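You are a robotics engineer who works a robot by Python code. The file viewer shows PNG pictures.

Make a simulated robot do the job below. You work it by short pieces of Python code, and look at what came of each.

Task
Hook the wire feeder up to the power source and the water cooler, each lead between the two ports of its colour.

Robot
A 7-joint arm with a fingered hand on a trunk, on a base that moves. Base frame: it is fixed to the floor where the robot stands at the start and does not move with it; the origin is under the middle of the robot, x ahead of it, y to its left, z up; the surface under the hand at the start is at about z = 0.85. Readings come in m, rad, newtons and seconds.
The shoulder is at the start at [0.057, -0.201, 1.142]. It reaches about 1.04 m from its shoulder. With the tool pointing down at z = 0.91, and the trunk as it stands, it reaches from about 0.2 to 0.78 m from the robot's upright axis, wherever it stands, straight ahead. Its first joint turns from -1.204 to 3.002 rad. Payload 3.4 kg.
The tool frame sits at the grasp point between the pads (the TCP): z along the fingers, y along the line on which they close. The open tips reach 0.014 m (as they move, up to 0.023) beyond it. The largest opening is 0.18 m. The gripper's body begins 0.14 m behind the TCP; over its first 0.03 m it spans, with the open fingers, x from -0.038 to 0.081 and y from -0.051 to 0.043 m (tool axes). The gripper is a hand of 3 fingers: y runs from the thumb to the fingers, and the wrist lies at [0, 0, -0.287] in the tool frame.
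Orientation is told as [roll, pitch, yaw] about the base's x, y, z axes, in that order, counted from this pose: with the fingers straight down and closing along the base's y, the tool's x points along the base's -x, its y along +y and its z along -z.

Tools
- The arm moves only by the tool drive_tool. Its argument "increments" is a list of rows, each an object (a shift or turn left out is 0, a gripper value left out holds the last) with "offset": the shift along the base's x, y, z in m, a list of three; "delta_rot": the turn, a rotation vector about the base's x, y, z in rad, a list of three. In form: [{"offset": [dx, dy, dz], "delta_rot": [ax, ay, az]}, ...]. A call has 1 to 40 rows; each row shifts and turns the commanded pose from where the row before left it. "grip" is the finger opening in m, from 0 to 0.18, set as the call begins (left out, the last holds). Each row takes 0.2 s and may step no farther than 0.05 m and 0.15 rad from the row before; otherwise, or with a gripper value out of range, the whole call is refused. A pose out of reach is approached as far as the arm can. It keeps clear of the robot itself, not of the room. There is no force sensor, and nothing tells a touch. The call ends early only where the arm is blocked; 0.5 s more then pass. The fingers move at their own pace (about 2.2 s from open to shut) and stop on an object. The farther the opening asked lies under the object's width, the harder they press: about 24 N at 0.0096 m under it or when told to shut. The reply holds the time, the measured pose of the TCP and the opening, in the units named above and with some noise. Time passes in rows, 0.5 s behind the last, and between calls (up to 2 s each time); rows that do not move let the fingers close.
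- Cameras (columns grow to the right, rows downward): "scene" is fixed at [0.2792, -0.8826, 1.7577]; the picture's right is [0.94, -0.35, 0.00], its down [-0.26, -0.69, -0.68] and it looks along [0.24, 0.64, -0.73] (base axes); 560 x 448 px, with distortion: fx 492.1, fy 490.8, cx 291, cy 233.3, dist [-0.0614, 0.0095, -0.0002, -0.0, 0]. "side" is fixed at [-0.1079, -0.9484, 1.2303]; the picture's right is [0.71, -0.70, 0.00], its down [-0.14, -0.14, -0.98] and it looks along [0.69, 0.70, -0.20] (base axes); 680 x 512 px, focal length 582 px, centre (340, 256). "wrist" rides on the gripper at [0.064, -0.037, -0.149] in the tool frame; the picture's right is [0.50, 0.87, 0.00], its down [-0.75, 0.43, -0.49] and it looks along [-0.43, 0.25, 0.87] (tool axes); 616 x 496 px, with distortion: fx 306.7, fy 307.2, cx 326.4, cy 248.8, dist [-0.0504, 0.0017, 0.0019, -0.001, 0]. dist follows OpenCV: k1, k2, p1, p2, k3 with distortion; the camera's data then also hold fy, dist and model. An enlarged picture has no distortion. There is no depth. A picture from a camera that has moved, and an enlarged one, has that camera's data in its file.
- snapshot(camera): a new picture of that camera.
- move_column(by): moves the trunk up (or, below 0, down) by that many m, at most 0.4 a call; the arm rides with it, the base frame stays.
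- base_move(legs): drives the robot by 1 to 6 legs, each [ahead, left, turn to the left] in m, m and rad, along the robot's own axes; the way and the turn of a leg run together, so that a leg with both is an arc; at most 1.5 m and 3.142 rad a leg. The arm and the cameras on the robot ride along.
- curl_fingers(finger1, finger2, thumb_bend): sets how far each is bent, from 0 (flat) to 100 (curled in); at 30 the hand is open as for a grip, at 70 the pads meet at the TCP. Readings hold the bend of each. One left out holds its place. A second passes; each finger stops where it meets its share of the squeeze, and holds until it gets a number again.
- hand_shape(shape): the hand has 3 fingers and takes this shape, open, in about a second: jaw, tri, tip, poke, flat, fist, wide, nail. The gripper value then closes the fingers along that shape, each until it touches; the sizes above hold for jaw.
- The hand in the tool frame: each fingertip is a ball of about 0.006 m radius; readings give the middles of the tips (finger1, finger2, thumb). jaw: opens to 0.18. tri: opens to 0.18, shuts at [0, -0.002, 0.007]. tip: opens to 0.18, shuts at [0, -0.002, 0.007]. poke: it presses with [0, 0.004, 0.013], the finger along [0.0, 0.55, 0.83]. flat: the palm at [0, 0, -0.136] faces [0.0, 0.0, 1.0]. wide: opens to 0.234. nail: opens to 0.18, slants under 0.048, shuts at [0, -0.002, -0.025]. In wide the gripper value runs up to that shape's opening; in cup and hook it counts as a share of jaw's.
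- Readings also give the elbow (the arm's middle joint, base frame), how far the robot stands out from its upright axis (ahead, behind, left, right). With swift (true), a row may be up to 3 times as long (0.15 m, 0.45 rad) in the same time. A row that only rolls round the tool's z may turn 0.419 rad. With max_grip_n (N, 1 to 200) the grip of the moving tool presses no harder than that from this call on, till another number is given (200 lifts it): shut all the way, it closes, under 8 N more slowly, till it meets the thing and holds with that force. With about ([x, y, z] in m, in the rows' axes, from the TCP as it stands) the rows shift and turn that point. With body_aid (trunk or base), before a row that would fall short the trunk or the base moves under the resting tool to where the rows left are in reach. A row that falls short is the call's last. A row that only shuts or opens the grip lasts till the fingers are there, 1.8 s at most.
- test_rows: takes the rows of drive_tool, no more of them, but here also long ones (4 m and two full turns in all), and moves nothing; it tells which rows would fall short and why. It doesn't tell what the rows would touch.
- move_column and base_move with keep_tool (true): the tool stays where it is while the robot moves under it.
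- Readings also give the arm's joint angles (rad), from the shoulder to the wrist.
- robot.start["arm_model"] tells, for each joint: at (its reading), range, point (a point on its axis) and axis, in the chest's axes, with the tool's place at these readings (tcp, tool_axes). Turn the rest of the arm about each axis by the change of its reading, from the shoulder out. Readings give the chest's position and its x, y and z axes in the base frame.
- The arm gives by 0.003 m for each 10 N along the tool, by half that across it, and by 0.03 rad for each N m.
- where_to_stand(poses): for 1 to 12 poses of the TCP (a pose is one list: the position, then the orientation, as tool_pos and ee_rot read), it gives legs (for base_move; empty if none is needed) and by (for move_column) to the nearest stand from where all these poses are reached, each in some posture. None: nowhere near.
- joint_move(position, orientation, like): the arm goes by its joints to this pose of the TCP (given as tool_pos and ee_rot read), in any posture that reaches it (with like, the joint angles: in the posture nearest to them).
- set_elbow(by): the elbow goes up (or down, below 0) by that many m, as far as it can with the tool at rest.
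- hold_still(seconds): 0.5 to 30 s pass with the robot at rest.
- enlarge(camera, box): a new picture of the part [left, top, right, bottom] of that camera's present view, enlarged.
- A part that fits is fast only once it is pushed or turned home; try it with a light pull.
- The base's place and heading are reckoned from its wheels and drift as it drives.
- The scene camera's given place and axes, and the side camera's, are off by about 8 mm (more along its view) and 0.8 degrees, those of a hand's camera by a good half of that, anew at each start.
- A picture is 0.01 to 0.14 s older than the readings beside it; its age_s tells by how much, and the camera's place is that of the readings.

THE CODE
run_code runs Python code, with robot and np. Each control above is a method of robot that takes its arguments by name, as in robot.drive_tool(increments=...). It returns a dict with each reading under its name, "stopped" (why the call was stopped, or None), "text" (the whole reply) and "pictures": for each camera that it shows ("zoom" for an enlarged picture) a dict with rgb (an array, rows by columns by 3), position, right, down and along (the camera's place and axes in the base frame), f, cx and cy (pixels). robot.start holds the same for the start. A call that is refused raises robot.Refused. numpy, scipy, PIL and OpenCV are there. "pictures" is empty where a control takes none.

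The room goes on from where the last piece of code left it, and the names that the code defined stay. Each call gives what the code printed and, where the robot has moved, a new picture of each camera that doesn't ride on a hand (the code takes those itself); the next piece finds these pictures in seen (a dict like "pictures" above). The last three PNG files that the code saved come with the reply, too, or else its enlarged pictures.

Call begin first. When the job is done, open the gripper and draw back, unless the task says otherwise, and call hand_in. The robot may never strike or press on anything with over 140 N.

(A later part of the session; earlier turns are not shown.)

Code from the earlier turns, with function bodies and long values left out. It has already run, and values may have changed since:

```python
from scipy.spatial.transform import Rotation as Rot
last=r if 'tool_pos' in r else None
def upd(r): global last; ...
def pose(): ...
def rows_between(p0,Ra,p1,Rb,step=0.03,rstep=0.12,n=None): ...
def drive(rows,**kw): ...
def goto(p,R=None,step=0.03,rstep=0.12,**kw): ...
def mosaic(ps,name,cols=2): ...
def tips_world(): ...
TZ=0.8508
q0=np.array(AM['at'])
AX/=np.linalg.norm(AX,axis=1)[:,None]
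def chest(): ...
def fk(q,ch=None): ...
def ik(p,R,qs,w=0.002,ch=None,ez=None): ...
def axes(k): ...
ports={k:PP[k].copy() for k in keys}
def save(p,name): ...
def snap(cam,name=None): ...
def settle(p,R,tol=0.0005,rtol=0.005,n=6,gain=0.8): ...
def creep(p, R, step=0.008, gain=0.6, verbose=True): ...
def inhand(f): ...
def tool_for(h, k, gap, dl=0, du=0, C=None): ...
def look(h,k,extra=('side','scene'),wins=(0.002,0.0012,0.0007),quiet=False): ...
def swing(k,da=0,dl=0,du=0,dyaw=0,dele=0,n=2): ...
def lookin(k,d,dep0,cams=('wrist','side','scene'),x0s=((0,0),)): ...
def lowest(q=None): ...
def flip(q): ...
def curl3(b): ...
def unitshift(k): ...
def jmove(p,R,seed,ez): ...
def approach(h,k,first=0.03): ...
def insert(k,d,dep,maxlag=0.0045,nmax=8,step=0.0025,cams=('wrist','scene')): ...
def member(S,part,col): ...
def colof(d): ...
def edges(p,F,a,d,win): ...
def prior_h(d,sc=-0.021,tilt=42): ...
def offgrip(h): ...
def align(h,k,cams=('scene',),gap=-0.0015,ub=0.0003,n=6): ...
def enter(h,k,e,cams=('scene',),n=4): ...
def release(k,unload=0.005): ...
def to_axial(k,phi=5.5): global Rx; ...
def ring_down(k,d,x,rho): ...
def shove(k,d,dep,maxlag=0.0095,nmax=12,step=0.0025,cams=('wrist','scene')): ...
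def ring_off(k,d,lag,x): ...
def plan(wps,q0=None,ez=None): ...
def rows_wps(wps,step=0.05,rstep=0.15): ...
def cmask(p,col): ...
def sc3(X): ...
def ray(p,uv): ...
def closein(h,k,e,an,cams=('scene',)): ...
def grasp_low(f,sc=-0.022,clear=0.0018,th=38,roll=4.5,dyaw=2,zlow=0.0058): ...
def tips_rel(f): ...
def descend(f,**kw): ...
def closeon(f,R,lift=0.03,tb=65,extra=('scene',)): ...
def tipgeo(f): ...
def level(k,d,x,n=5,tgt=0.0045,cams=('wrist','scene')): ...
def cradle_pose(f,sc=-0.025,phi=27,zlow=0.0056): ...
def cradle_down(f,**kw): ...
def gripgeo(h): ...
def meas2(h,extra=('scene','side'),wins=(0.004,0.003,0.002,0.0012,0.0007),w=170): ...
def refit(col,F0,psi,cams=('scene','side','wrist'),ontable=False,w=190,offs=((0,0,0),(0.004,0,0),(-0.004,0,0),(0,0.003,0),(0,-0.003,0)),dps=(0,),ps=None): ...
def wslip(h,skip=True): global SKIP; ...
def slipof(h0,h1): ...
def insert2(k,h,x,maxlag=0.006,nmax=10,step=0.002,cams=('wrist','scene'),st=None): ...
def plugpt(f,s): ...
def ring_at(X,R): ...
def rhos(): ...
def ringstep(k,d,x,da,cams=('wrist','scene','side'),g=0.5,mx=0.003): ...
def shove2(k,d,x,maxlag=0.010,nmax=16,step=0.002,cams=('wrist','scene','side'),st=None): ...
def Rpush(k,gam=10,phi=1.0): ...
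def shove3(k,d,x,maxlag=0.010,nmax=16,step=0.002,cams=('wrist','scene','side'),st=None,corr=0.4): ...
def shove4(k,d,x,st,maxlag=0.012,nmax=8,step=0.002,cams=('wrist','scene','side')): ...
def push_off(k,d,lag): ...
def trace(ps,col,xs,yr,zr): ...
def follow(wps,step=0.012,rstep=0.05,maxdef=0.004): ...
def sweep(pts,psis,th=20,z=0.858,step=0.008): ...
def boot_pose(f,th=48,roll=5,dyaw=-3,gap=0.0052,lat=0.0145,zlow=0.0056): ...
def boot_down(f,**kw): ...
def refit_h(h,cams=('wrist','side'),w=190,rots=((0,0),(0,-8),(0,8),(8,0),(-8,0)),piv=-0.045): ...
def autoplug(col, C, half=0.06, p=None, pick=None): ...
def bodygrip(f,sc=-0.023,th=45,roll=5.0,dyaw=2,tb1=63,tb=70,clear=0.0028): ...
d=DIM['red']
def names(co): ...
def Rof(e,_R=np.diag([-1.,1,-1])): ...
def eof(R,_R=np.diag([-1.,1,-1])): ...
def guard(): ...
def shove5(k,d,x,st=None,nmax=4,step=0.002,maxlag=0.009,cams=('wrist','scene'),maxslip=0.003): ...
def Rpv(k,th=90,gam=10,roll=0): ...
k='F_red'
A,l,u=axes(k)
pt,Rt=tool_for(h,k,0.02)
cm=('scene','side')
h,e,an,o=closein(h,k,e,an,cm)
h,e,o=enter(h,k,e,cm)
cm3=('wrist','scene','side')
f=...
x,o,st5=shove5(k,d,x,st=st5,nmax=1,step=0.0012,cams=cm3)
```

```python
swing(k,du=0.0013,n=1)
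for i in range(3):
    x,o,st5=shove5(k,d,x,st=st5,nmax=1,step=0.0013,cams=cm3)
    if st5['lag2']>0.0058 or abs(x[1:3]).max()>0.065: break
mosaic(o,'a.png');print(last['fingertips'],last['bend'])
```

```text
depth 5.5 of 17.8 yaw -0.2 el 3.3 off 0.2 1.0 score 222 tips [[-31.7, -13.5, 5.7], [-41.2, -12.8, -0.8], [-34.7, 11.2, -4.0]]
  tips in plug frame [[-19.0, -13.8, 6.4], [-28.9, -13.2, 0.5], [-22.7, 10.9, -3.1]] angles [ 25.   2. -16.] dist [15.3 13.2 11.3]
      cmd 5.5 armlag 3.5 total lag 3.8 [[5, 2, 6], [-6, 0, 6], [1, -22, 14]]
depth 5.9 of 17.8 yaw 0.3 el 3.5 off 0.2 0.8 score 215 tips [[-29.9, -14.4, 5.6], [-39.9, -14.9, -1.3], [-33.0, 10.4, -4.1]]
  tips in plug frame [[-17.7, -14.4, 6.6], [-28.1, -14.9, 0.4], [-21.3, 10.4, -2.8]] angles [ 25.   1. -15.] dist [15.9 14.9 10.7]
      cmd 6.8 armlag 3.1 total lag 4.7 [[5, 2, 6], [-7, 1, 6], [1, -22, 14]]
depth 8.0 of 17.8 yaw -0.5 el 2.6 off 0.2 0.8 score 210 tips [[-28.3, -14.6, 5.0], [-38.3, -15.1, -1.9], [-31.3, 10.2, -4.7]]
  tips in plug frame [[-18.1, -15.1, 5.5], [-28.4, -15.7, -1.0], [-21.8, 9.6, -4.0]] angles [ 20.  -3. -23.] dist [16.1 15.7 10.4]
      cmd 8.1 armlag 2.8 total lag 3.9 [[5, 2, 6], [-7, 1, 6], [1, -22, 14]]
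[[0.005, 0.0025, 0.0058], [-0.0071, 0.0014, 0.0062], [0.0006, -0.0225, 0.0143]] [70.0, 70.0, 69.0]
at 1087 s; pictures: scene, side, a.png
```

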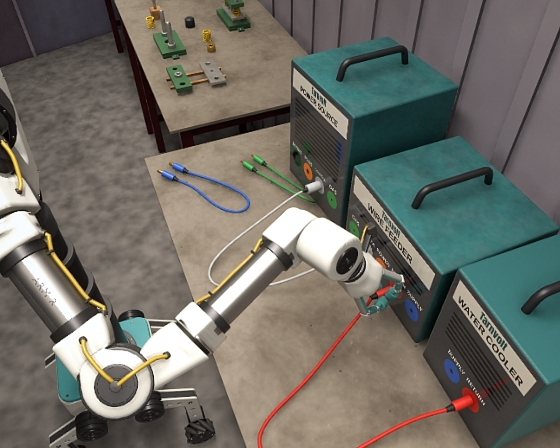

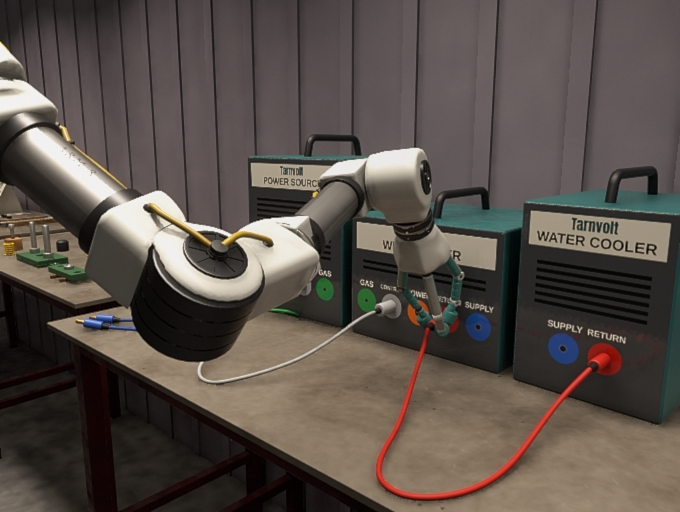

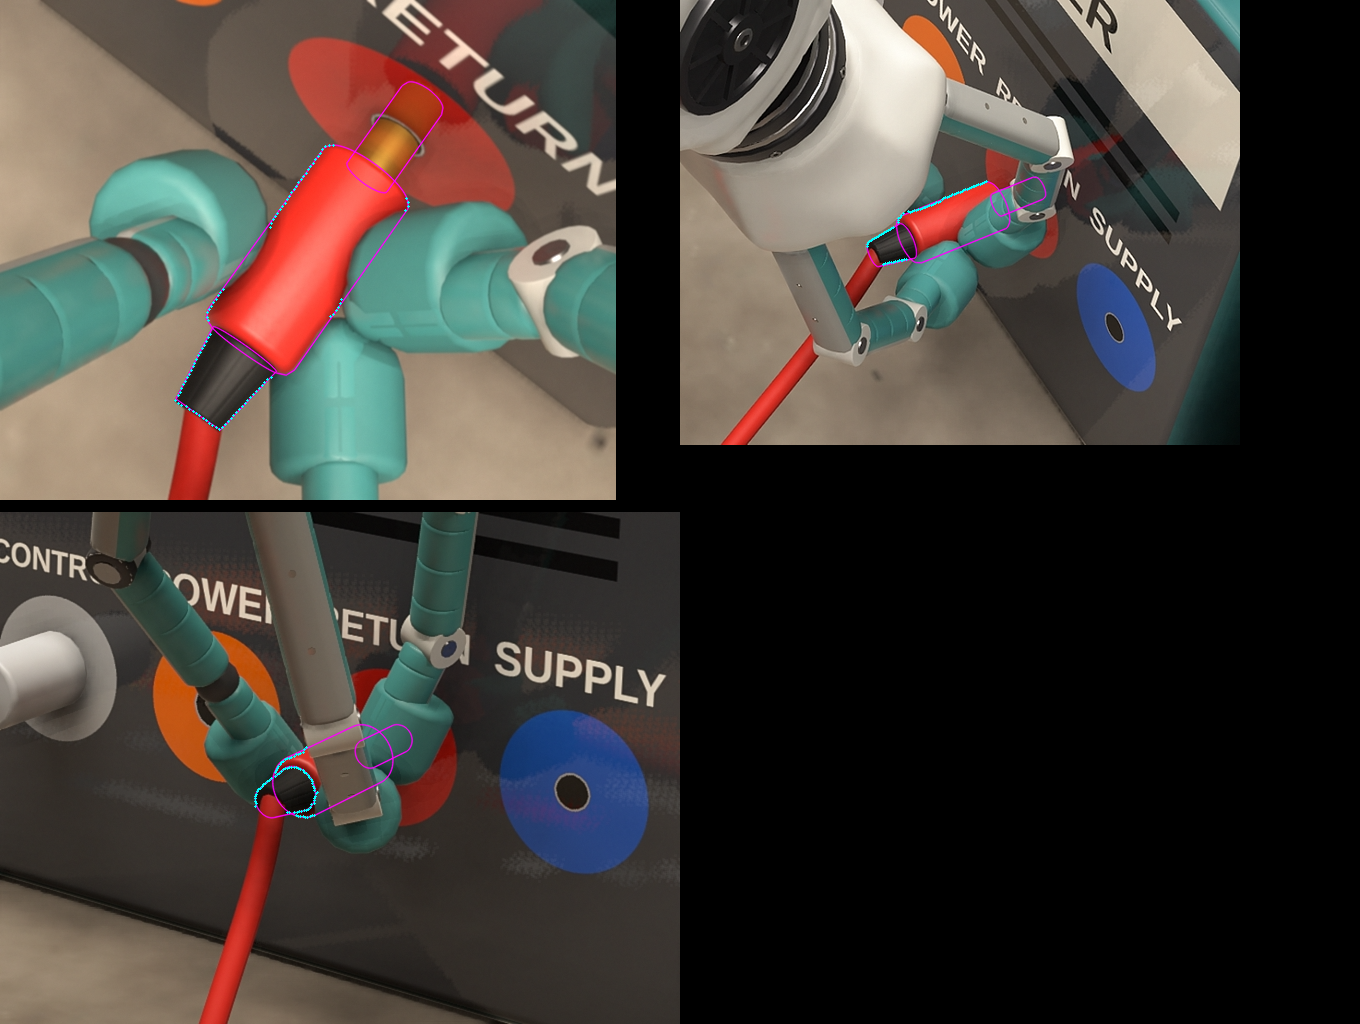

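```python
swing(k,du=0.0008,n=1)
for i in range(5):
    x,o,st5=shove5(k,d,x,st=st5,nmax=1,step=0.0015,cams=cm3)
    tp=(tips_world()-ports[k])@A
    if st5['lag2']>0.0068 or abs(x[1:3]).max()>0.065 or tp.max()>-0.021: break
mosaic(o,'a.png');print(last['fingertips'],last['bend'])
```

```text
depth 9.6 of 17.8 yaw -0.2 el 1.2 off 0.3 1.0 score 203 tips [[-27.4, -14.2, 7.0], [-37.4, -14.8, 0.1], [-30.4, 10.6, -2.6]]
  tips in plug frame [[-19.1, -14.6, 6.5], [-29.2, -15.1, -0.2], [-22.4, 10.2, -3.0]] angles [ 24.  -1. -16.] dist [16.  15.1 10.6]
      cmd 9.6 armlag 3.4 total lag 3.7 [[5, 2, 6], [-7, 1, 6], [1, -22, 14]]
depth 10.0 of 17.8 yaw -0.3 el 0.9 off 0.3 0.9 score 195 tips [[-27.3, -14.2, 6.9], [-37.3, -14.7, -0.0], [-30.3, 10.6, -2.8]]
  tips in plug frame [[-19.3, -14.6, 6.4], [-29.4, -15.2, -0.3], [-22.6, 10.2, -3.2]] angles [ 24.  -1. -18.] dist [16.  15.2 10.7]
      cmd 11.1 armlag 4.8 total lag 4.9 [[5, 2, 6], [-7, 1, 6], [1, -22, 14]]
depth 10.6 of 17.8 yaw 0.1 el 2.7 off 0.2 0.6 score 215 tips [[-25.5, -14.4, 6.1], [-35.6, -15.1, -0.9], [-28.8, 11.0, -4.3]]
  tips in plug frame [[-18.0, -14.5, 6.7], [-28.5, -15.2, 0.2], [-21.8, 10.8, -3.6]] angles [ 25.   1. -18.] dist [16.  15.2 11.4]
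      cmd 12.6 armlag 4.6 total lag 5.8 [[5, 2, 6], [-7, 1, 6], [0, -23, 15]]
depth 11.5 of 17.8 yaw 2.9 el 0.4 off -0.1 0.1 score 218 tips [[-17.8, -16.3, 7.6], [-28.2, -18.4, 0.9], [-25.0, 9.1, -1.8]]
  tips in plug frame [[-12.2, -15.3, 7.6], [-22.7, -16.9, 1.0], [-18.2, 10.4, -1.7]] angles [26.  3. -9.] dist [17.1 16.9 10.5]
      cmd 14.1 armlag 2.4 total lag 6.4 [[8, 6, 8], [-5, 7, 8], [0, -20, 14]]
[[0.0079, 0.0062, 0.0079], [-0.0046, 0.0066, 0.0078], [0.0003, -0.02, 0.0142]] [69.0, 70.0, 70.0]
at 1090 s; pictures: scene, side, a.png
```

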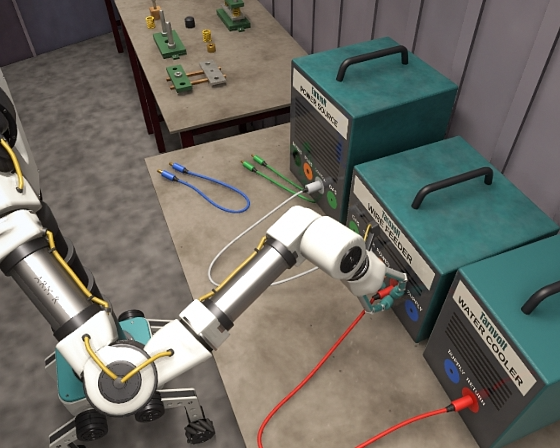

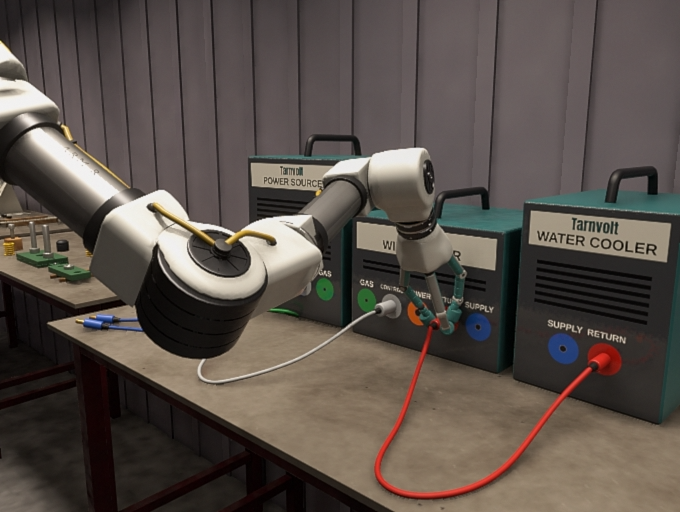

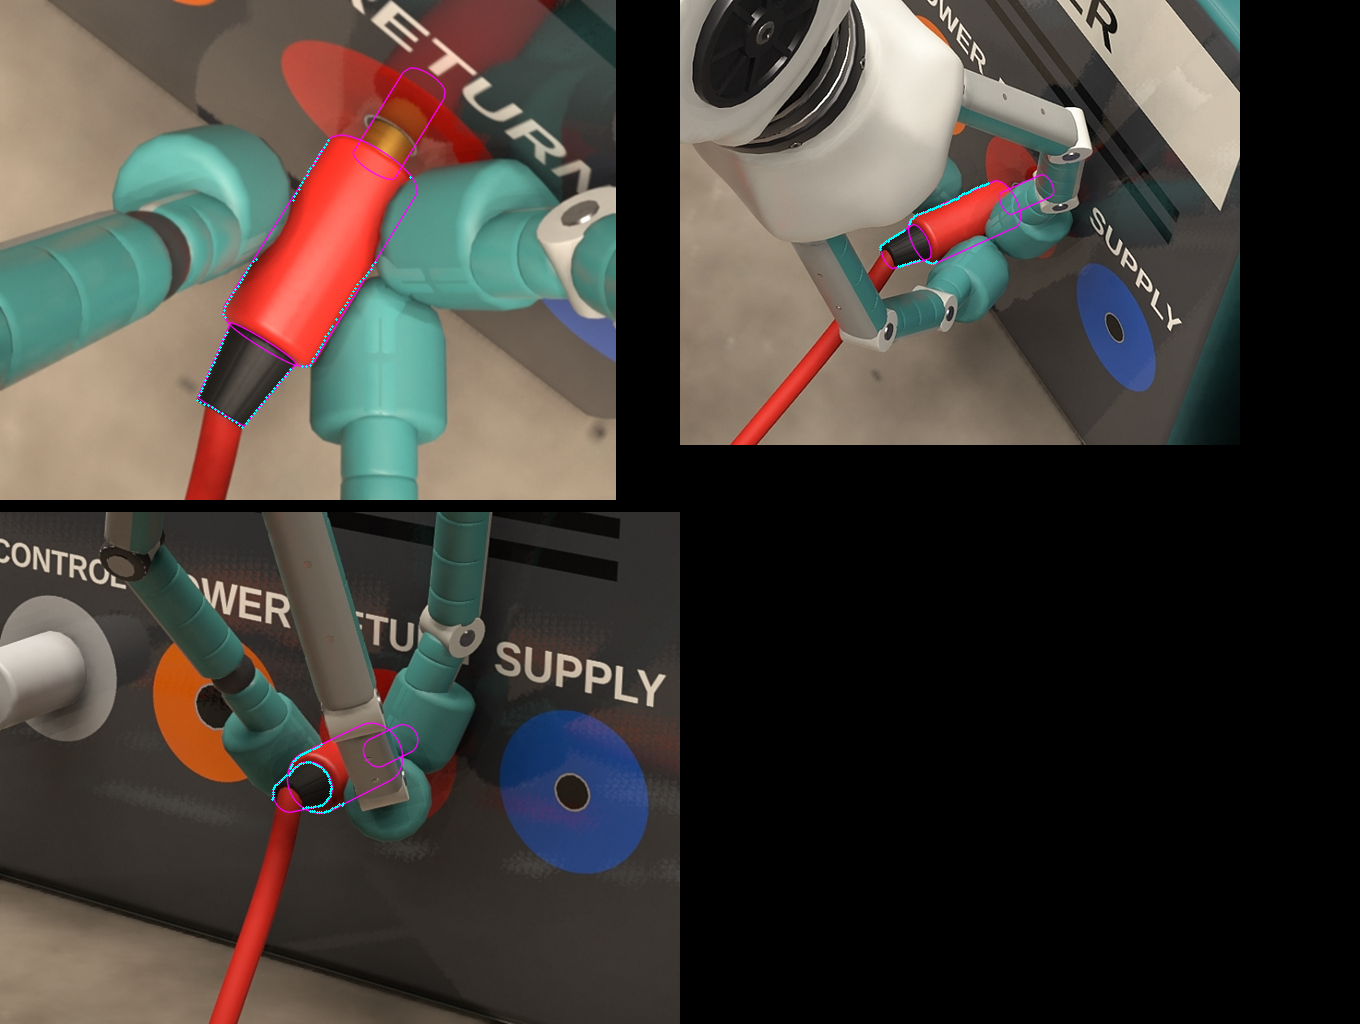

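```python
swing(k,da=-0.002,n=1)
upd(robot.curl_fingers(thumb_bend=58));swing(k,da=-0.003,dl=-0.003,n=2)
drive([{'offset':(-0.004*A+0.010*u).tolist()}]*5)
x,f,o=lookin(k,d,[0.0115],cams=cm3,x0s=((0,0),(0,3)));mosaic(o,'a.png')
def lowc(q,ch):
    p_,R_,pts=fk(q,ch);cp,cR=ch;Rr=np.eye(3);axs=[]
    for i in range(7):
        axs.append(cR@Rr@AX[i]);Rr=Rr@Rot.from_rotvec(AX[i]*(q[i]-q0[i])).as_matrix()
    fo=pts[5]-0.066*axs[5]
    return 'elbow %s wrist %.3f fore %.3f'%(pts[3].round(2),pts[5][2]-0.07-TZ,fo[2]-0.055-TZ)
cp,cR=chest();X=plugpt(f,-d['Lb']-0.0085)
for dz in (0,-0.12):
  for th in (65,72,81):
    for seed in (last['joint angles'],[0.6,1.2,-1.26,1.9,2.3,0.75,0]):
        R_=Rpv(k,th,10,-5);ch=(cp+[0,0,dz],cR)
        q_,e_,_=ik(X-R_@[0,-0.0075,0.007],R_,np.array(seed,float),ch=ch)
        print(dz,th,q_.round(2),'%.4f'%e_,lowc(q_,ch))
```

```text
depth 11.4 of 17.8 yaw -0.6 el 2.9 off 0.1 0.1 score 248 tips [[-45.9, -16.3, 56.5], [-55.4, -18.6, 50.1], [-56.6, 20.8, 53.3]]
0 65 [-0.1   0.68  0.01  1.92  0.68 -0.62  1.56] 0.0000 elbow [ 0.02 -0.45  1.01] wrist 0.129 fore 0.144
0 65 [ 1.41  1.34 -1.95  1.85  2.84  0.32  0.24] 0.0002 elbow [ 0.13 -0.57  1.28] wrist 0.129 fore 0.201
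0 72 [-0.14  0.65  0.01  1.88  0.72 -0.44  1.46] 0.0000 elbow [ 0.01 -0.44  1.01] wrist 0.096 fore 0.116
0 72 [ 0.68  1.35 -1.2   1.86  2.55  0.33  0.34] 0.0000 elbow [ 0.1  -0.58  1.23] wrist 0.096 fore 0.170
0 81 [-0.17  0.71 -0.07  1.81  0.78 -0.13  1.4 ] 0.0000 elbow [-0.   -0.45  1.02] wrist 0.053 fore 0.075
0 81 [ 0.55  1.3  -1.2   1.85  2.02  0.51  0.75] 0.0001 elbow [ 0.1  -0.57  1.21] wrist 0.053 fore 0.113
-0.12 65 [-0.01  0.74  0.11  2.1   0.73 -0.89  1.66] 0.0000 elbow [ 0.05 -0.47  0.91] wrist 0.129 fore 0.138
-0.12 65 [ 2.13  1.38 -2.55  1.96  2.84  0.3   0.34] 0.0345 elbow [ 0.11 -0.58  1.22] wrist 0.088 fore 0.161
-0.12 72 [-0.08  0.68  0.15  2.09  0.73 -0.73  1.56] 0.0000 elbow [ 0.03 -0.45  0.9 ] wrist 0.096 fore 0.110
-0.12 72 [ 2.15  1.43 -2.55  2.01  2.84  0.34  0.28] 0.0048 elbow [ 0.09 -0.59  1.21] wrist 0.090 fore 0.165
-0.12 81 [-0.14  0.65  0.15  2.05  0.78 -0.49  1.43] 0.0000 elbow [ 0.01 -0.44  0.89] wrist 0.053 fore 0.073
-0.12 81 [ 0.71  1.49 -1.12  2.03  2.48  0.38  0.44] 0.0000 elbow [ 0.07 -0.59  1.16] wrist 0.053 fore 0.125
at 1094 s; pictures: scene, side, a.png
```

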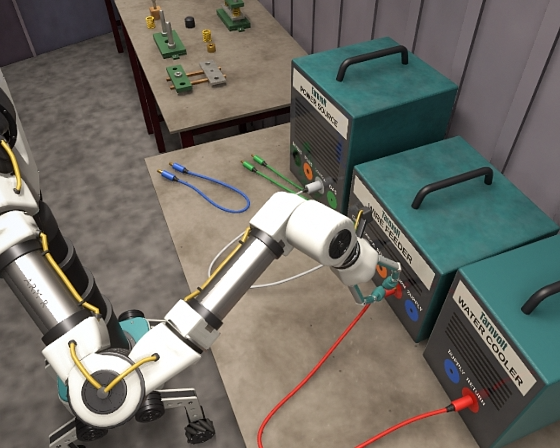

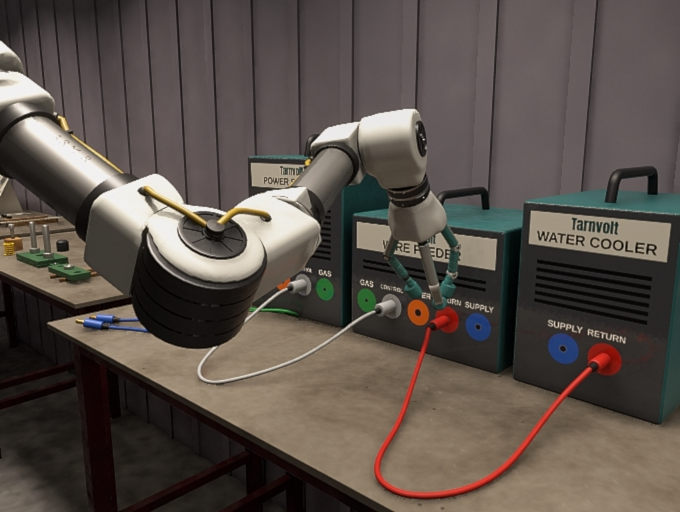

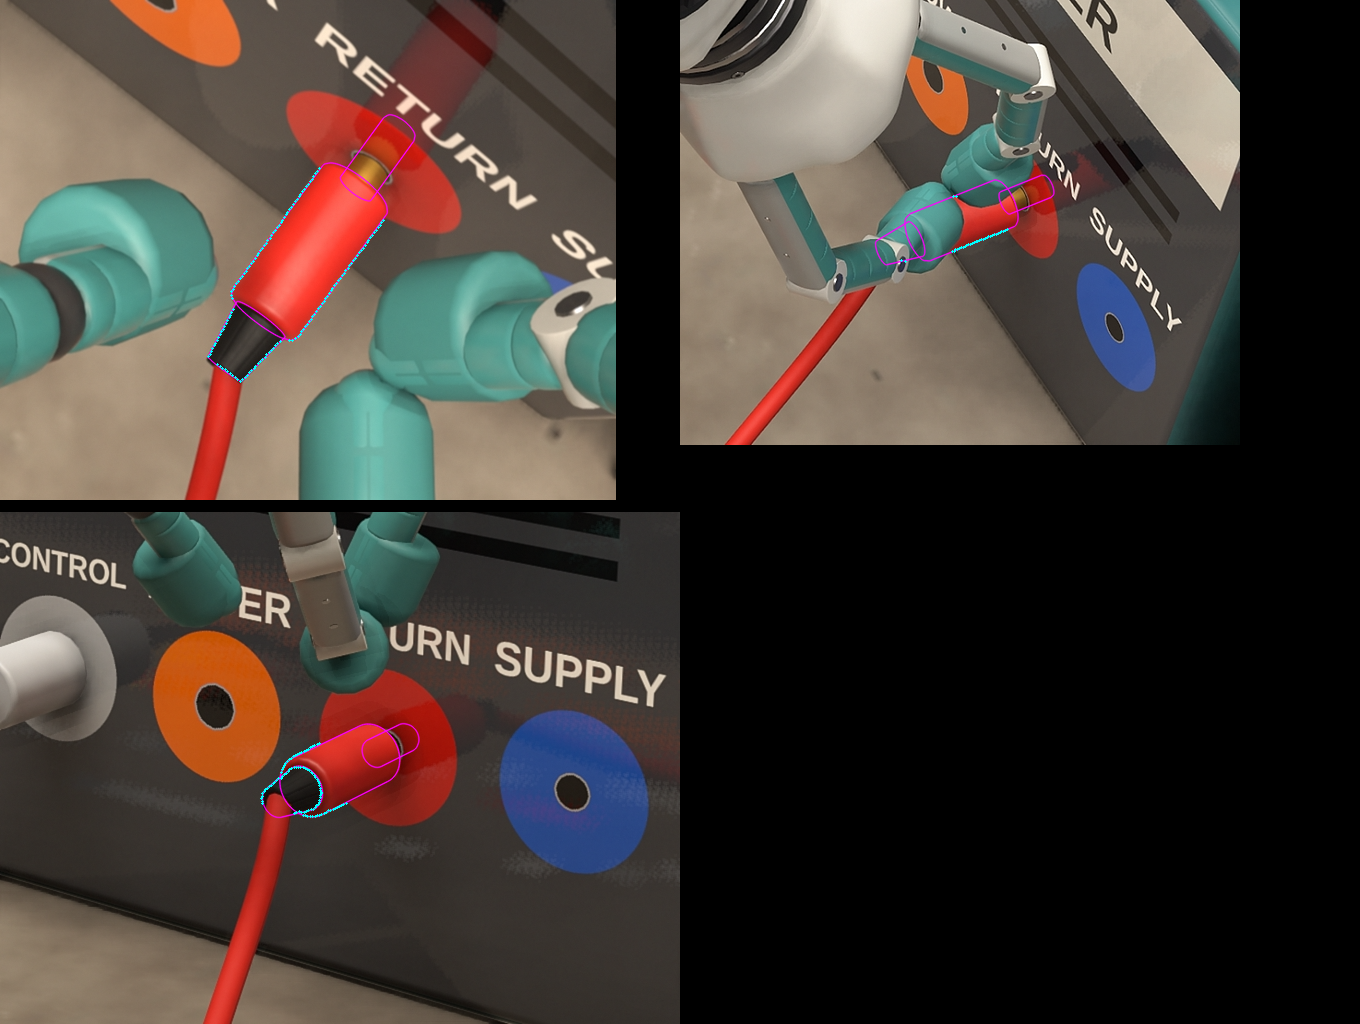

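```python
def push_pose(k,f,th=83,roll=-45,gam=10,back=0.0085,yo=-0.0055):
    Rv=Rpv(k,th,gam,roll);X=plugpt(f,-f['d']['Lb']-back);A,l,u=axes(k)
    g=Rot.from_rotvec(np.radians(roll+12)*A).as_matrix()@u   # away from the gap between thumb and finger 2
    return X-Rv@[0,yo,0.007],Rv,g
pv,Rv,g=push_pose(k,f);print(pv,g,Rv.T@A,Rv.T@u)
goto([0.56,ports[k][1]-0.015,1.04],step=0.03);curl3(61)
jmove([0.57,ports[k][1]+0.01,1.04],Rv,[0.6,1.2,-1.26,1.9,2.3,0.75,0],1.22)
q_,e_,_=ik(pv,Rv,np.array(last['joint angles']));print(q_.round(2),e_,lowest(q_))
goto(pv+0.05*g-0.004*A,Rv,step=0.02);print(last['joint angles'],lowest())
W=snap('wrist');save(W,'a.png')
```

```text
[ 0.6384 -0.399   0.9283] [-0.0314  0.5437  0.8387] [0.1219 0.1724 0.9775] [ 0.7018  0.6814 -0.2077]
at [ 0.5608 -0.406   1.0391] err [ 0.0008  0.0012 -0.0009] rot err 0.006 open 0.0246
jmove to [-0.6   1.37  0.23  2.25  2.84  0.52 -0.75] ik 0.0026 clear table 0.132 faces 0.11
[0.5697, -0.3827, 1.0394] [-0.742, 1.438, 0.335, 2.274, 2.784, 0.567, -0.639] [0.0168, -0.5872, 1.2667]
[-1.13  2.26  0.13  2.01  2.45  1.04  0.34] 0.040973560693620306 {'elbow': 0.443, 'wrist': 0.121, 'fore': 0.164}
at [ 0.6338 -0.3703  0.9742] err [0.001  0.0017 0.0039] rot err 0.004 open 0.0313
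[0.084, 1.236, -0.464, 2.025, 2.775, 0.485, -0.789] {'elbow': 0.23, 'wrist': 0.115, 'fore': 0.195}
at 1102 s; pictures: scene, side, a.png
```

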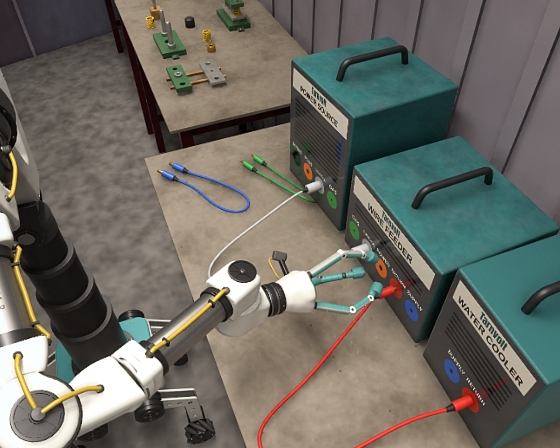

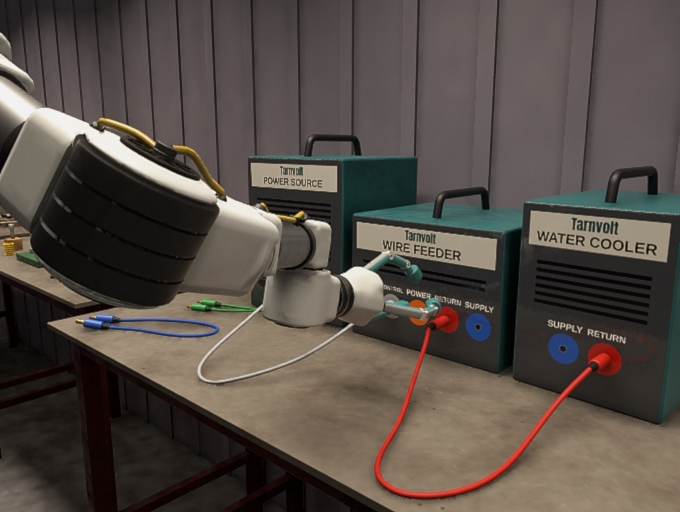

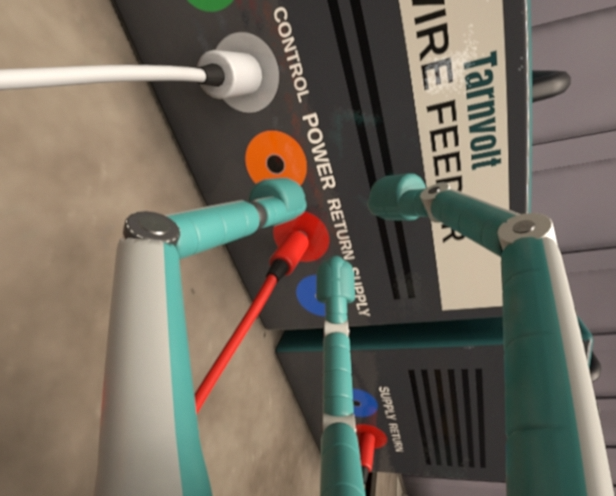

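```python
pc,Rc=pose()
print(robot.test_rows(increments=rows_between(pc,Rc,pv,Rv,0.01,0.05))['text'])
ok=creep(pv-0.002*A,Rv,step=0.01,verbose=False)
settle(pv,Rv,tol=0.0008,n=2,gain=0.6)
x,f,o=lookin(k,d,[0.0114],cams=cm3,x0s=((0,3),));gripgeo(inhand(f));print(last['joint angles'],lowest())
mosaic(o,'a.png')
```

```text
every row is in reach
fingertips at the last pose, as now bent (base frame): [[0.649, -0.393, 0.949], [0.645, -0.425, 0.917], [0.639, -0.381, 0.906]]
settled 1 err mm [-0.1  0.6 -0.5] rot [-0.005  0.001 -0.003]
depth 10.6 of 17.8 yaw -0.4 el 2.6 off 0.2 0.2 score 255 tips [[-45.0, 3.0, 26.2], [-51.0, -28.9, -5.9], [-55.4, 15.2, -16.2]]
  tips in plug frame [[-36.5, 2.5, 28.1], [-43.8, -29.4, -3.7], [-49.0, 14.6, -13.8]] angles [ 85.  -7. -43.] dist [28.2 29.6 20.1]
[0.016, 1.157, -0.422, 1.895, 2.601, 0.368, -0.688] {'elbow': 0.201, 'wrist': 0.068, 'fore': 0.147}
at 1108 s; pictures: scene, side, a.png
```

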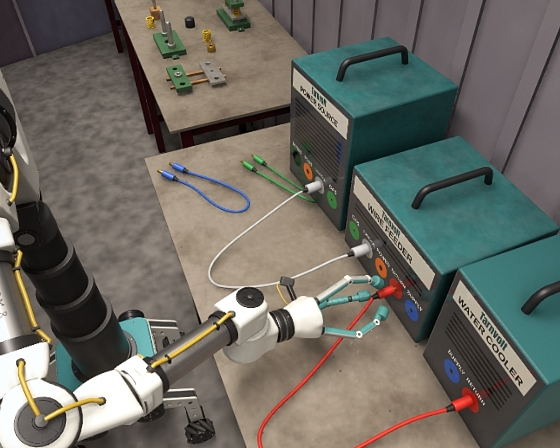

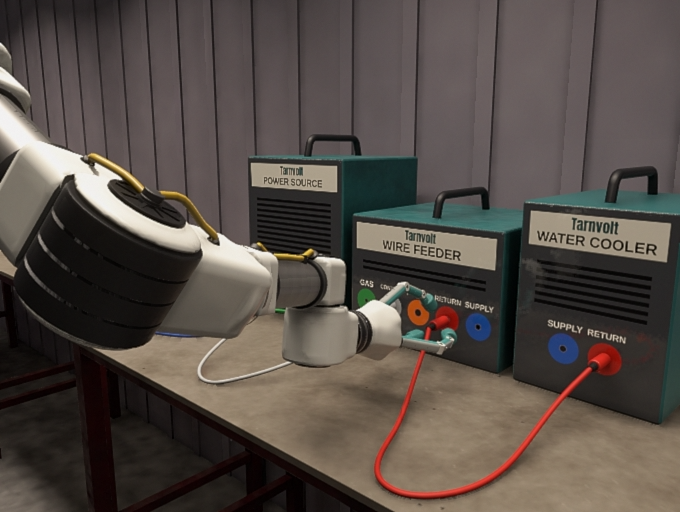

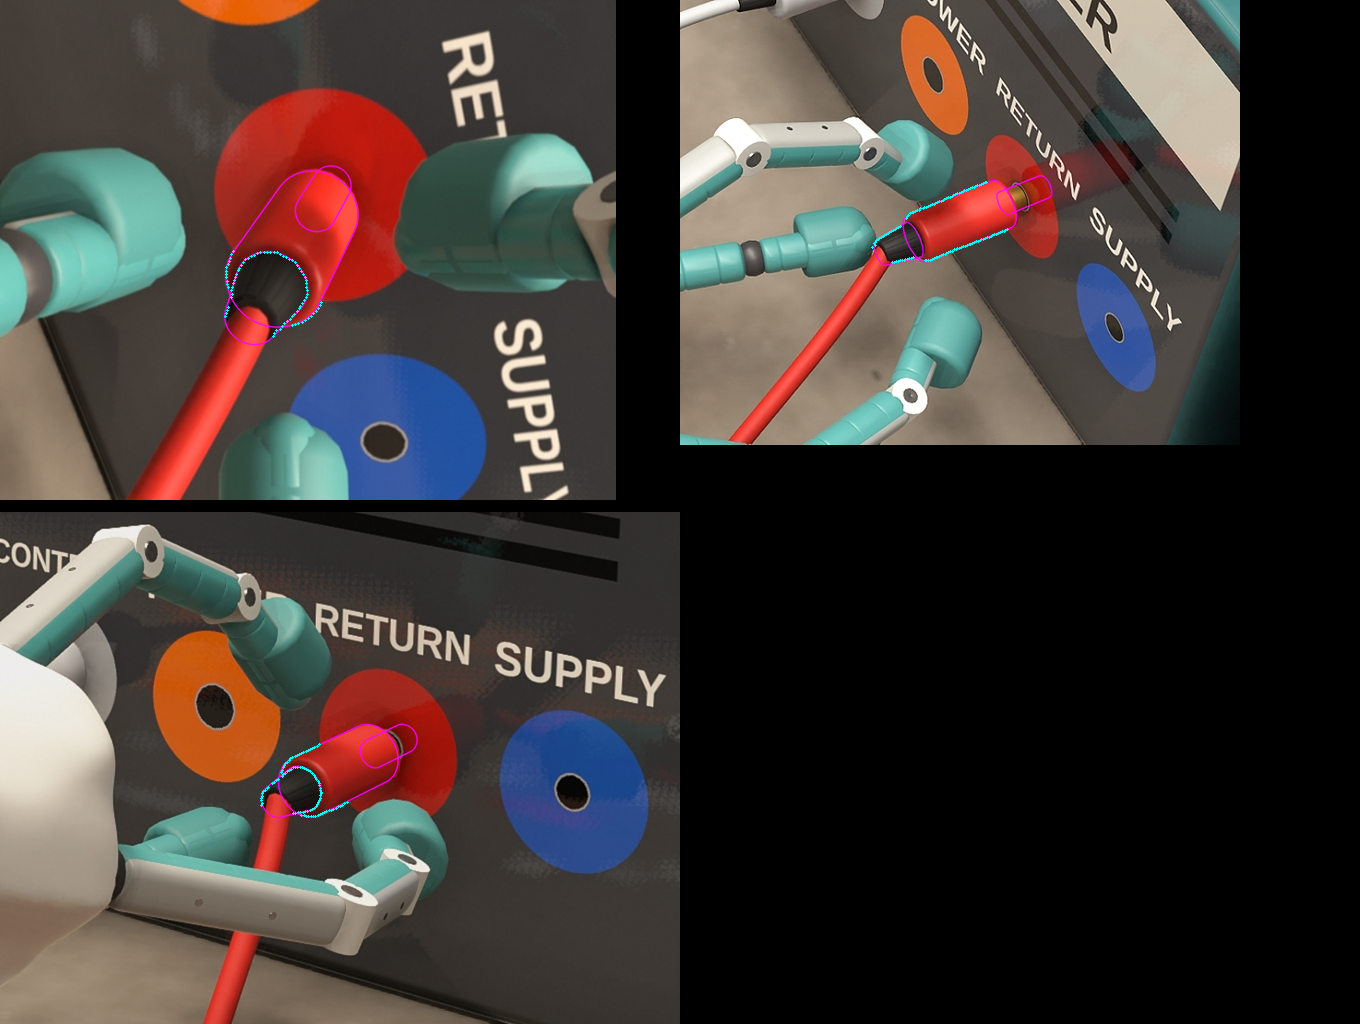

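```python
def straighten(k,d,x,cams,tol=1.3,n=5,stp=0.001):
    o=None
    for i in range(n):
        an_=np.degrees(x[1:3])
        if np.hypot(*an_)<tol: break
        v_=an_/np.hypot(*an_)*stp
        swing(k,dl=v_[0],du=v_[1],n=1)
        x,f,o=lookin(k,d,[x[0],min(x[0]+0.002,d['Lp']),min(x[0]+0.004,d['Lp'])],cams=cams,x0s=(an_*0.7,));gripgeo(inhand(f))
    return x,o
def shove6(k,d,x,cams,st=None,maxlag=0.009,nmax=10,step=0.002,tol=1.5,maxside=0.006):
    A,l,u=axes(k);home=0
    if st is None: st=dict(tot=0,p0=pose()[0],d0=x[0],side=np.zeros(2))
    for i in range(nmax):
        an_=np.degrees(x[1:3]);m_=np.hypot(*an_);v_=an_/m_*min(0.0012,0.0005*(m_-0.5)) if m_>tol else np.zeros(2)
        if np.hypot(*(st['side']+v_))>maxside: v_=v_*0
        s_=step if m_<2.8 or not v_.any() else step/3
        r=swing(k,da=s_,dl=v_[0],du=v_[1],n=2);st['tot']+=s_;st['side']+=v_
        x,f,o=lookin(k,d,[x[0],min(x[0]+step,d['Lp']),min(x[0]+2.2*step,d['Lp'])],cams=cams,x0s=(an_*0.7,));v=gripgeo(inhand(f))
        st['lag']=st['tot']-A@(pose()[0]-st['p0']);st['lag2']=st['tot']-(x[0]-st['d0'])
        print('      cmd %.1f armlag %.1f total lag %.1f side'%(st['tot']*1e3,st['lag']*1e3,st['lag2']*1e3),(st['side']*1e3).round(1),np.round(np.array(last['fingertips'])*1000).astype(int).tolist())
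        home+=x[0]>d['Lp']-0.0011
        if r['stopped'] or st['lag']>maxlag or v[2,0]>-d['Lb']*1000+0.5 or abs(x[1:3]).max()>0.1 or home>=3 or (home>=2 and st['lag']>0.0055): break
    return x,o,st
upd(robot.curl_fingers(finger1=70,finger2=70))
upd(robot.curl_fingers(thumb_bend=73))
x,f,o1=lookin(k,d,[0.011],cams=cm3);gripgeo(inhand(f));print(last['fingertips'],last['bend'])
x,o,st=shove6(k,d,x,cm3,nmax=12)
mosaic(o,'a.png')
```

```text
depth 11.2 of 17.8 yaw 1.4 el 1.1 off 0.3 0.1 score 122 tips [[-49.5, 3.6, 8.2], [-51.5, -12.7, -1.0], [-52.4, 4.9, -6.8]]
  tips in plug frame [[-42.7, 4.6, 9.0], [-45.2, -11.7, -0.1], [-45.8, 6.0, -5.9]] angles [ 63.  -0. -45.] dist [10.1 11.7  8.4]
[[0.0103, -0.0002, 0.0081], [-0.0078, 0.0049, 0.0073], [0.0003, -0.0118, 0.0084]] [69.0, 69.0, 68.0]
depth 11.4 of 17.8 yaw 4.0 el -1.5 off 0.2 0.1 score 147 tips [[-50.7, 2.4, 6.3], [-51.6, -4.8, -8.4], [-53.2, 4.0, -2.7]]
  tips in plug frame [[-44.1, 5.8, 4.8], [-45.1, -1.4, -9.8], [-46.2, 7.5, -4.2]] angles [ 40. -82. -29.] dist [7.6 9.9 8.6]
      cmd 2.0 armlag 1.7 total lag 1.9 side [0.5 0.4] [[6, 3, 7], [-10, -2, 8], [0, -4, 6]]
depth 11.3 of 17.8 yaw 4.2 el -2.1 off 0.1 0.0 score 149 tips [[-51.0, 3.1, 6.1], [-53.5, -5.1, -7.1], [-54.8, 3.5, -1.4]]
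  tips in plug frame [[-44.3, 6.7, 4.3], [-47.0, -1.2, -9.0], [-47.8, 7.4, -3.3]] angles [ 32. -82. -24.] dist [8.  9.1 8.1]
      cmd 2.7 armlag 3.9 total lag 2.6 side [ 1.6 -0. ] [[6, 4, 8], [-10, 0, 8], [0, -2, 6]]
depth 11.2 of 17.8 yaw 4.1 el -2.1 off 0.1 -0.0 score 157 tips [[-51.0, 3.6, 5.9], [-53.5, -4.6, -7.3], [-54.8, 4.0, -1.6]]
  tips in plug frame [[-44.2, 7.1, 4.0], [-46.8, -0.9, -9.3], [-47.7, 7.8, -3.6]] angles [ 29. -85. -25.] dist [8.2 9.3 8.6]
      cmd 3.3 armlag 4.5 total lag 3.3 side [ 2.7 -0.6] [[6, 4, 8], [-10, 0, 8], [0, -2, 6]]
depth 11.3 of 17.8 yaw 3.7 el -1.6 off 0.2 0.1 score 150 tips [[-49.0, 5.9, 4.8], [-49.7, -2.6, -8.2], [-51.7, 4.9, -3.8]]
  tips in plug frame [[-42.2, 8.9, 3.3], [-43.1, 0.4, -9.7], [-44.7, 8.0, -5.3]] angles [ 20. -87. -34.] dist [9.5 9.7 9.6]
      cmd 4.0 armlag 2.1 total lag 3.9 side [ 3.8 -1.1] [[7, 3, 6], [-8, 0, 8], [0, -2, 6]]
depth 11.6 of 17.8 yaw 3.7 el -2.5 off 0.1 0.0 score 144 tips [[-49.5, 5.6, 1.9], [-51.0, -3.9, -7.9], [-54.9, 5.8, -5.9]]
  tips in plug frame [[-42.8, 8.7, -0.3], [-44.6, -0.8, -10.2], [-47.8, 9.2, -8.3]] angles [ -2. -86. -42.] dist [ 8.7 10.2 12.4]
      cmd 4.7 armlag 5.2 total lag 4.3 side [ 4.9 -1.6] [[5, 5, 8], [-8, 5, 8], [-1, -2, 5]]
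depth 11.7 of 17.8 yaw 3.3 el -2.6 off -0.1 -0.1 score 128 tips [[-49.5, 5.9, 2.1], [-51.0, -3.6, -7.7], [-54.9, 6.1, -5.7]]
  tips in plug frame [[-43.0, 8.8, -0.1], [-44.6, -0.6, -10.0], [-48.0, 9.4, -8.1]] angles [ -1. -87. -41.] dist [ 8.8 10.  12.4]
      cmd 6.7 armlag 7.1 total lag 6.2 side [ 4.9 -1.6] [[5, 5, 8], [-8, 5, 8], [-1, -2, 5]]
depth 11.6 of 17.8 yaw 3.6 el -2.6 off 0.2 0.1 score 142 tips [[-49.1, 6.1, 2.0], [-50.6, -3.5, -7.8], [-54.4, 6.3, -5.8]]
  tips in plug frame [[-42.5, 8.9, -0.3], [-44.2, -0.5, -10.2], [-47.4, 9.5, -8.3]] angles [ -2. -87. -41.] dist [ 8.9 10.2 12.6]
      cmd 8.7 armlag 8.7 total lag 8.3 side [ 4.9 -1.6] [[5, 5, 8], [-8, 5, 8], [-1, -2, 5]]
depth 13.4 of 17.8 yaw 1.2 el -2.0 off -0.1 -0.1 score 132 tips [[-48.3, 7.6, 1.1], [-48.2, -0.9, -9.9], [-50.9, 7.3, -7.3]]
  tips in plug frame [[-43.8, 8.7, -0.5], [-43.4, 0.2, -11.5], [-46.1, 8.4, -9.0]] angles [ -3. -89. -47.] dist [ 8.7 11.5 12.3]
      cmd 10.7 armlag 6.6 total lag 8.5 side [ 4.9 -1.6] [[6, 2, 5], [-7, 0, 7], [0, -4, 4]]
depth 16.9 of 17.8 yaw 0.4 el -2.3 off -0.1 -0.0 score 124 tips [[-46.1, 8.3, 1.1], [-45.9, -0.2, -9.9], [-48.6, 7.9, -7.3]]
  tips in plug frame [[-45.2, 8.6, -0.7], [-44.6, 0.2, -11.8], [-47.4, 8.3, -9.2]] angles [ -5. -89. -48.] dist [ 8.7 11.8 12.4]
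      cmd 12.7 armlag 6.3 total lag 7.0 side [ 5.3 -2.4] [[6, 2, 5], [-7, 0, 7], [0, -4, 4]]
depth 17.7 of 17.8 yaw 0.4 el -1.7 off -0.1 -0.1 score 106 tips [[-45.4, 7.5, 1.4], [-45.3, -0.9, -9.6], [-48.0, 7.2, -7.0]]
  tips in plug frame [[-45.3, 7.9, 0.1], [-44.8, -0.5, -10.9], [-47.5, 7.6, -8.4]] angles [  1. -87. -48.] dist [ 7.9 10.9 11.3]
      cmd 14.7 armlag 7.7 total lag 8.2 side [ 5.3 -2.4] [[6, 2, 5], [-7, 0, 7], [0, -4, 4]]
at 1119 s; pictures: scene, side, a.png
```

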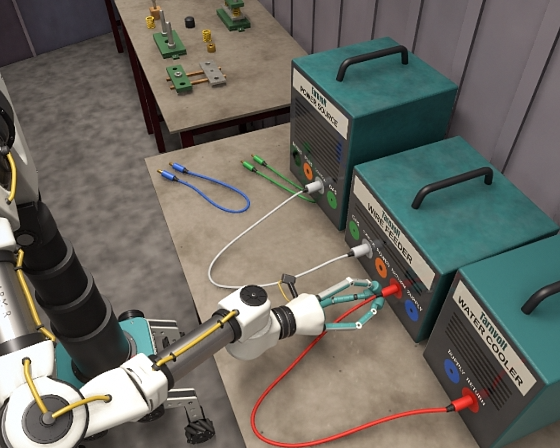

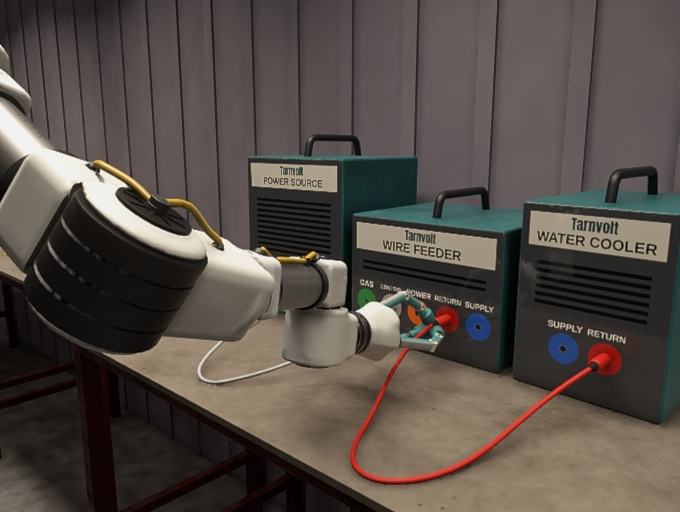

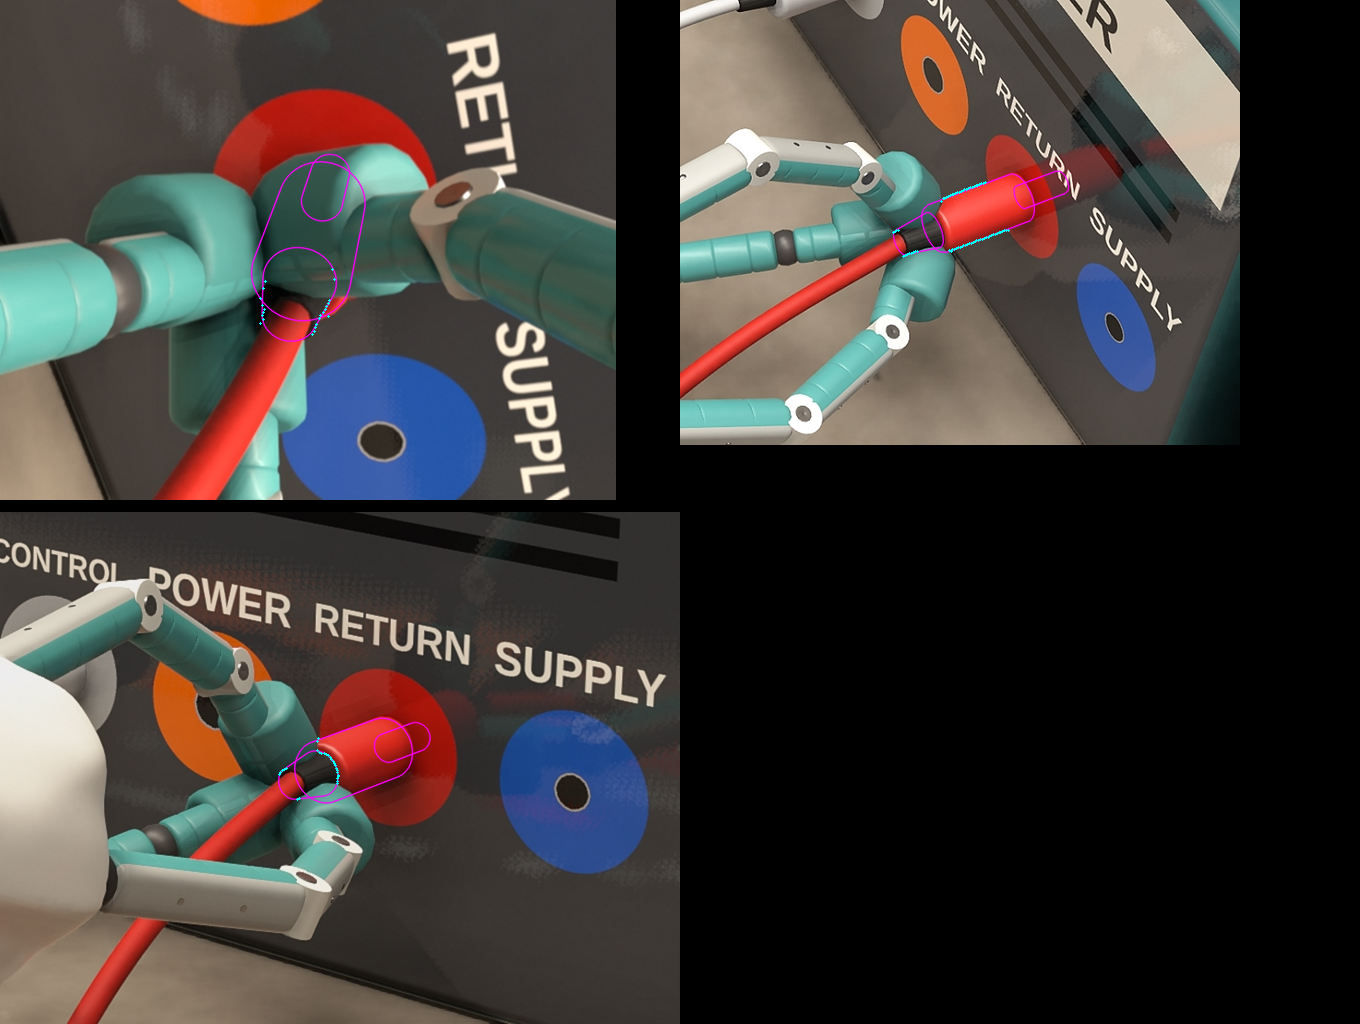

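```python
swing(k,da=-0.008,n=4)
upd(robot.curl_fingers(thumb_bend=60))
upd(robot.curl_fingers(finger1=60,finger2=60))
x,f,o1=lookin(k,d,[0.017],cams=cm3);gripgeo(inhand(f))
swing(k,da=-0.005,dl=-0.004,du=0.003,n=2)
drive([{'offset':(-0.002*A+0.012*g).tolist()}]*6)
x,f,o=lookin(k,d,[0.017],cams=cm3);print('unit shift',unitshift(k))
mosaic(o1[:1]+o,'a.png')
```

```text
depth 17.2 of 17.8 yaw 1.0 el -0.3 off -0.1 0.2 score 226 tips [[-39.2, 8.1, 25.7], [-44.4, -26.4, -8.8], [-48.8, 22.9, -21.6]]
  tips in plug frame [[-38.7, 8.9, 25.3], [-44.2, -25.5, -9.2], [-47.7, 23.8, -22.0]] angles [ 71. -20. -43.] dist [26.8 27.1 32.5]
depth 17.1 of 17.8 yaw 1.6 el -0.2 off 0.3 0.4 score 212 tips [[-55.2, 43.5, 88.8], [-60.4, 8.9, 54.3], [-64.8, 58.2, 41.5]]
unit shift [-0.  0. -0.]
at 1124 s; pictures: scene, side, a.png
```

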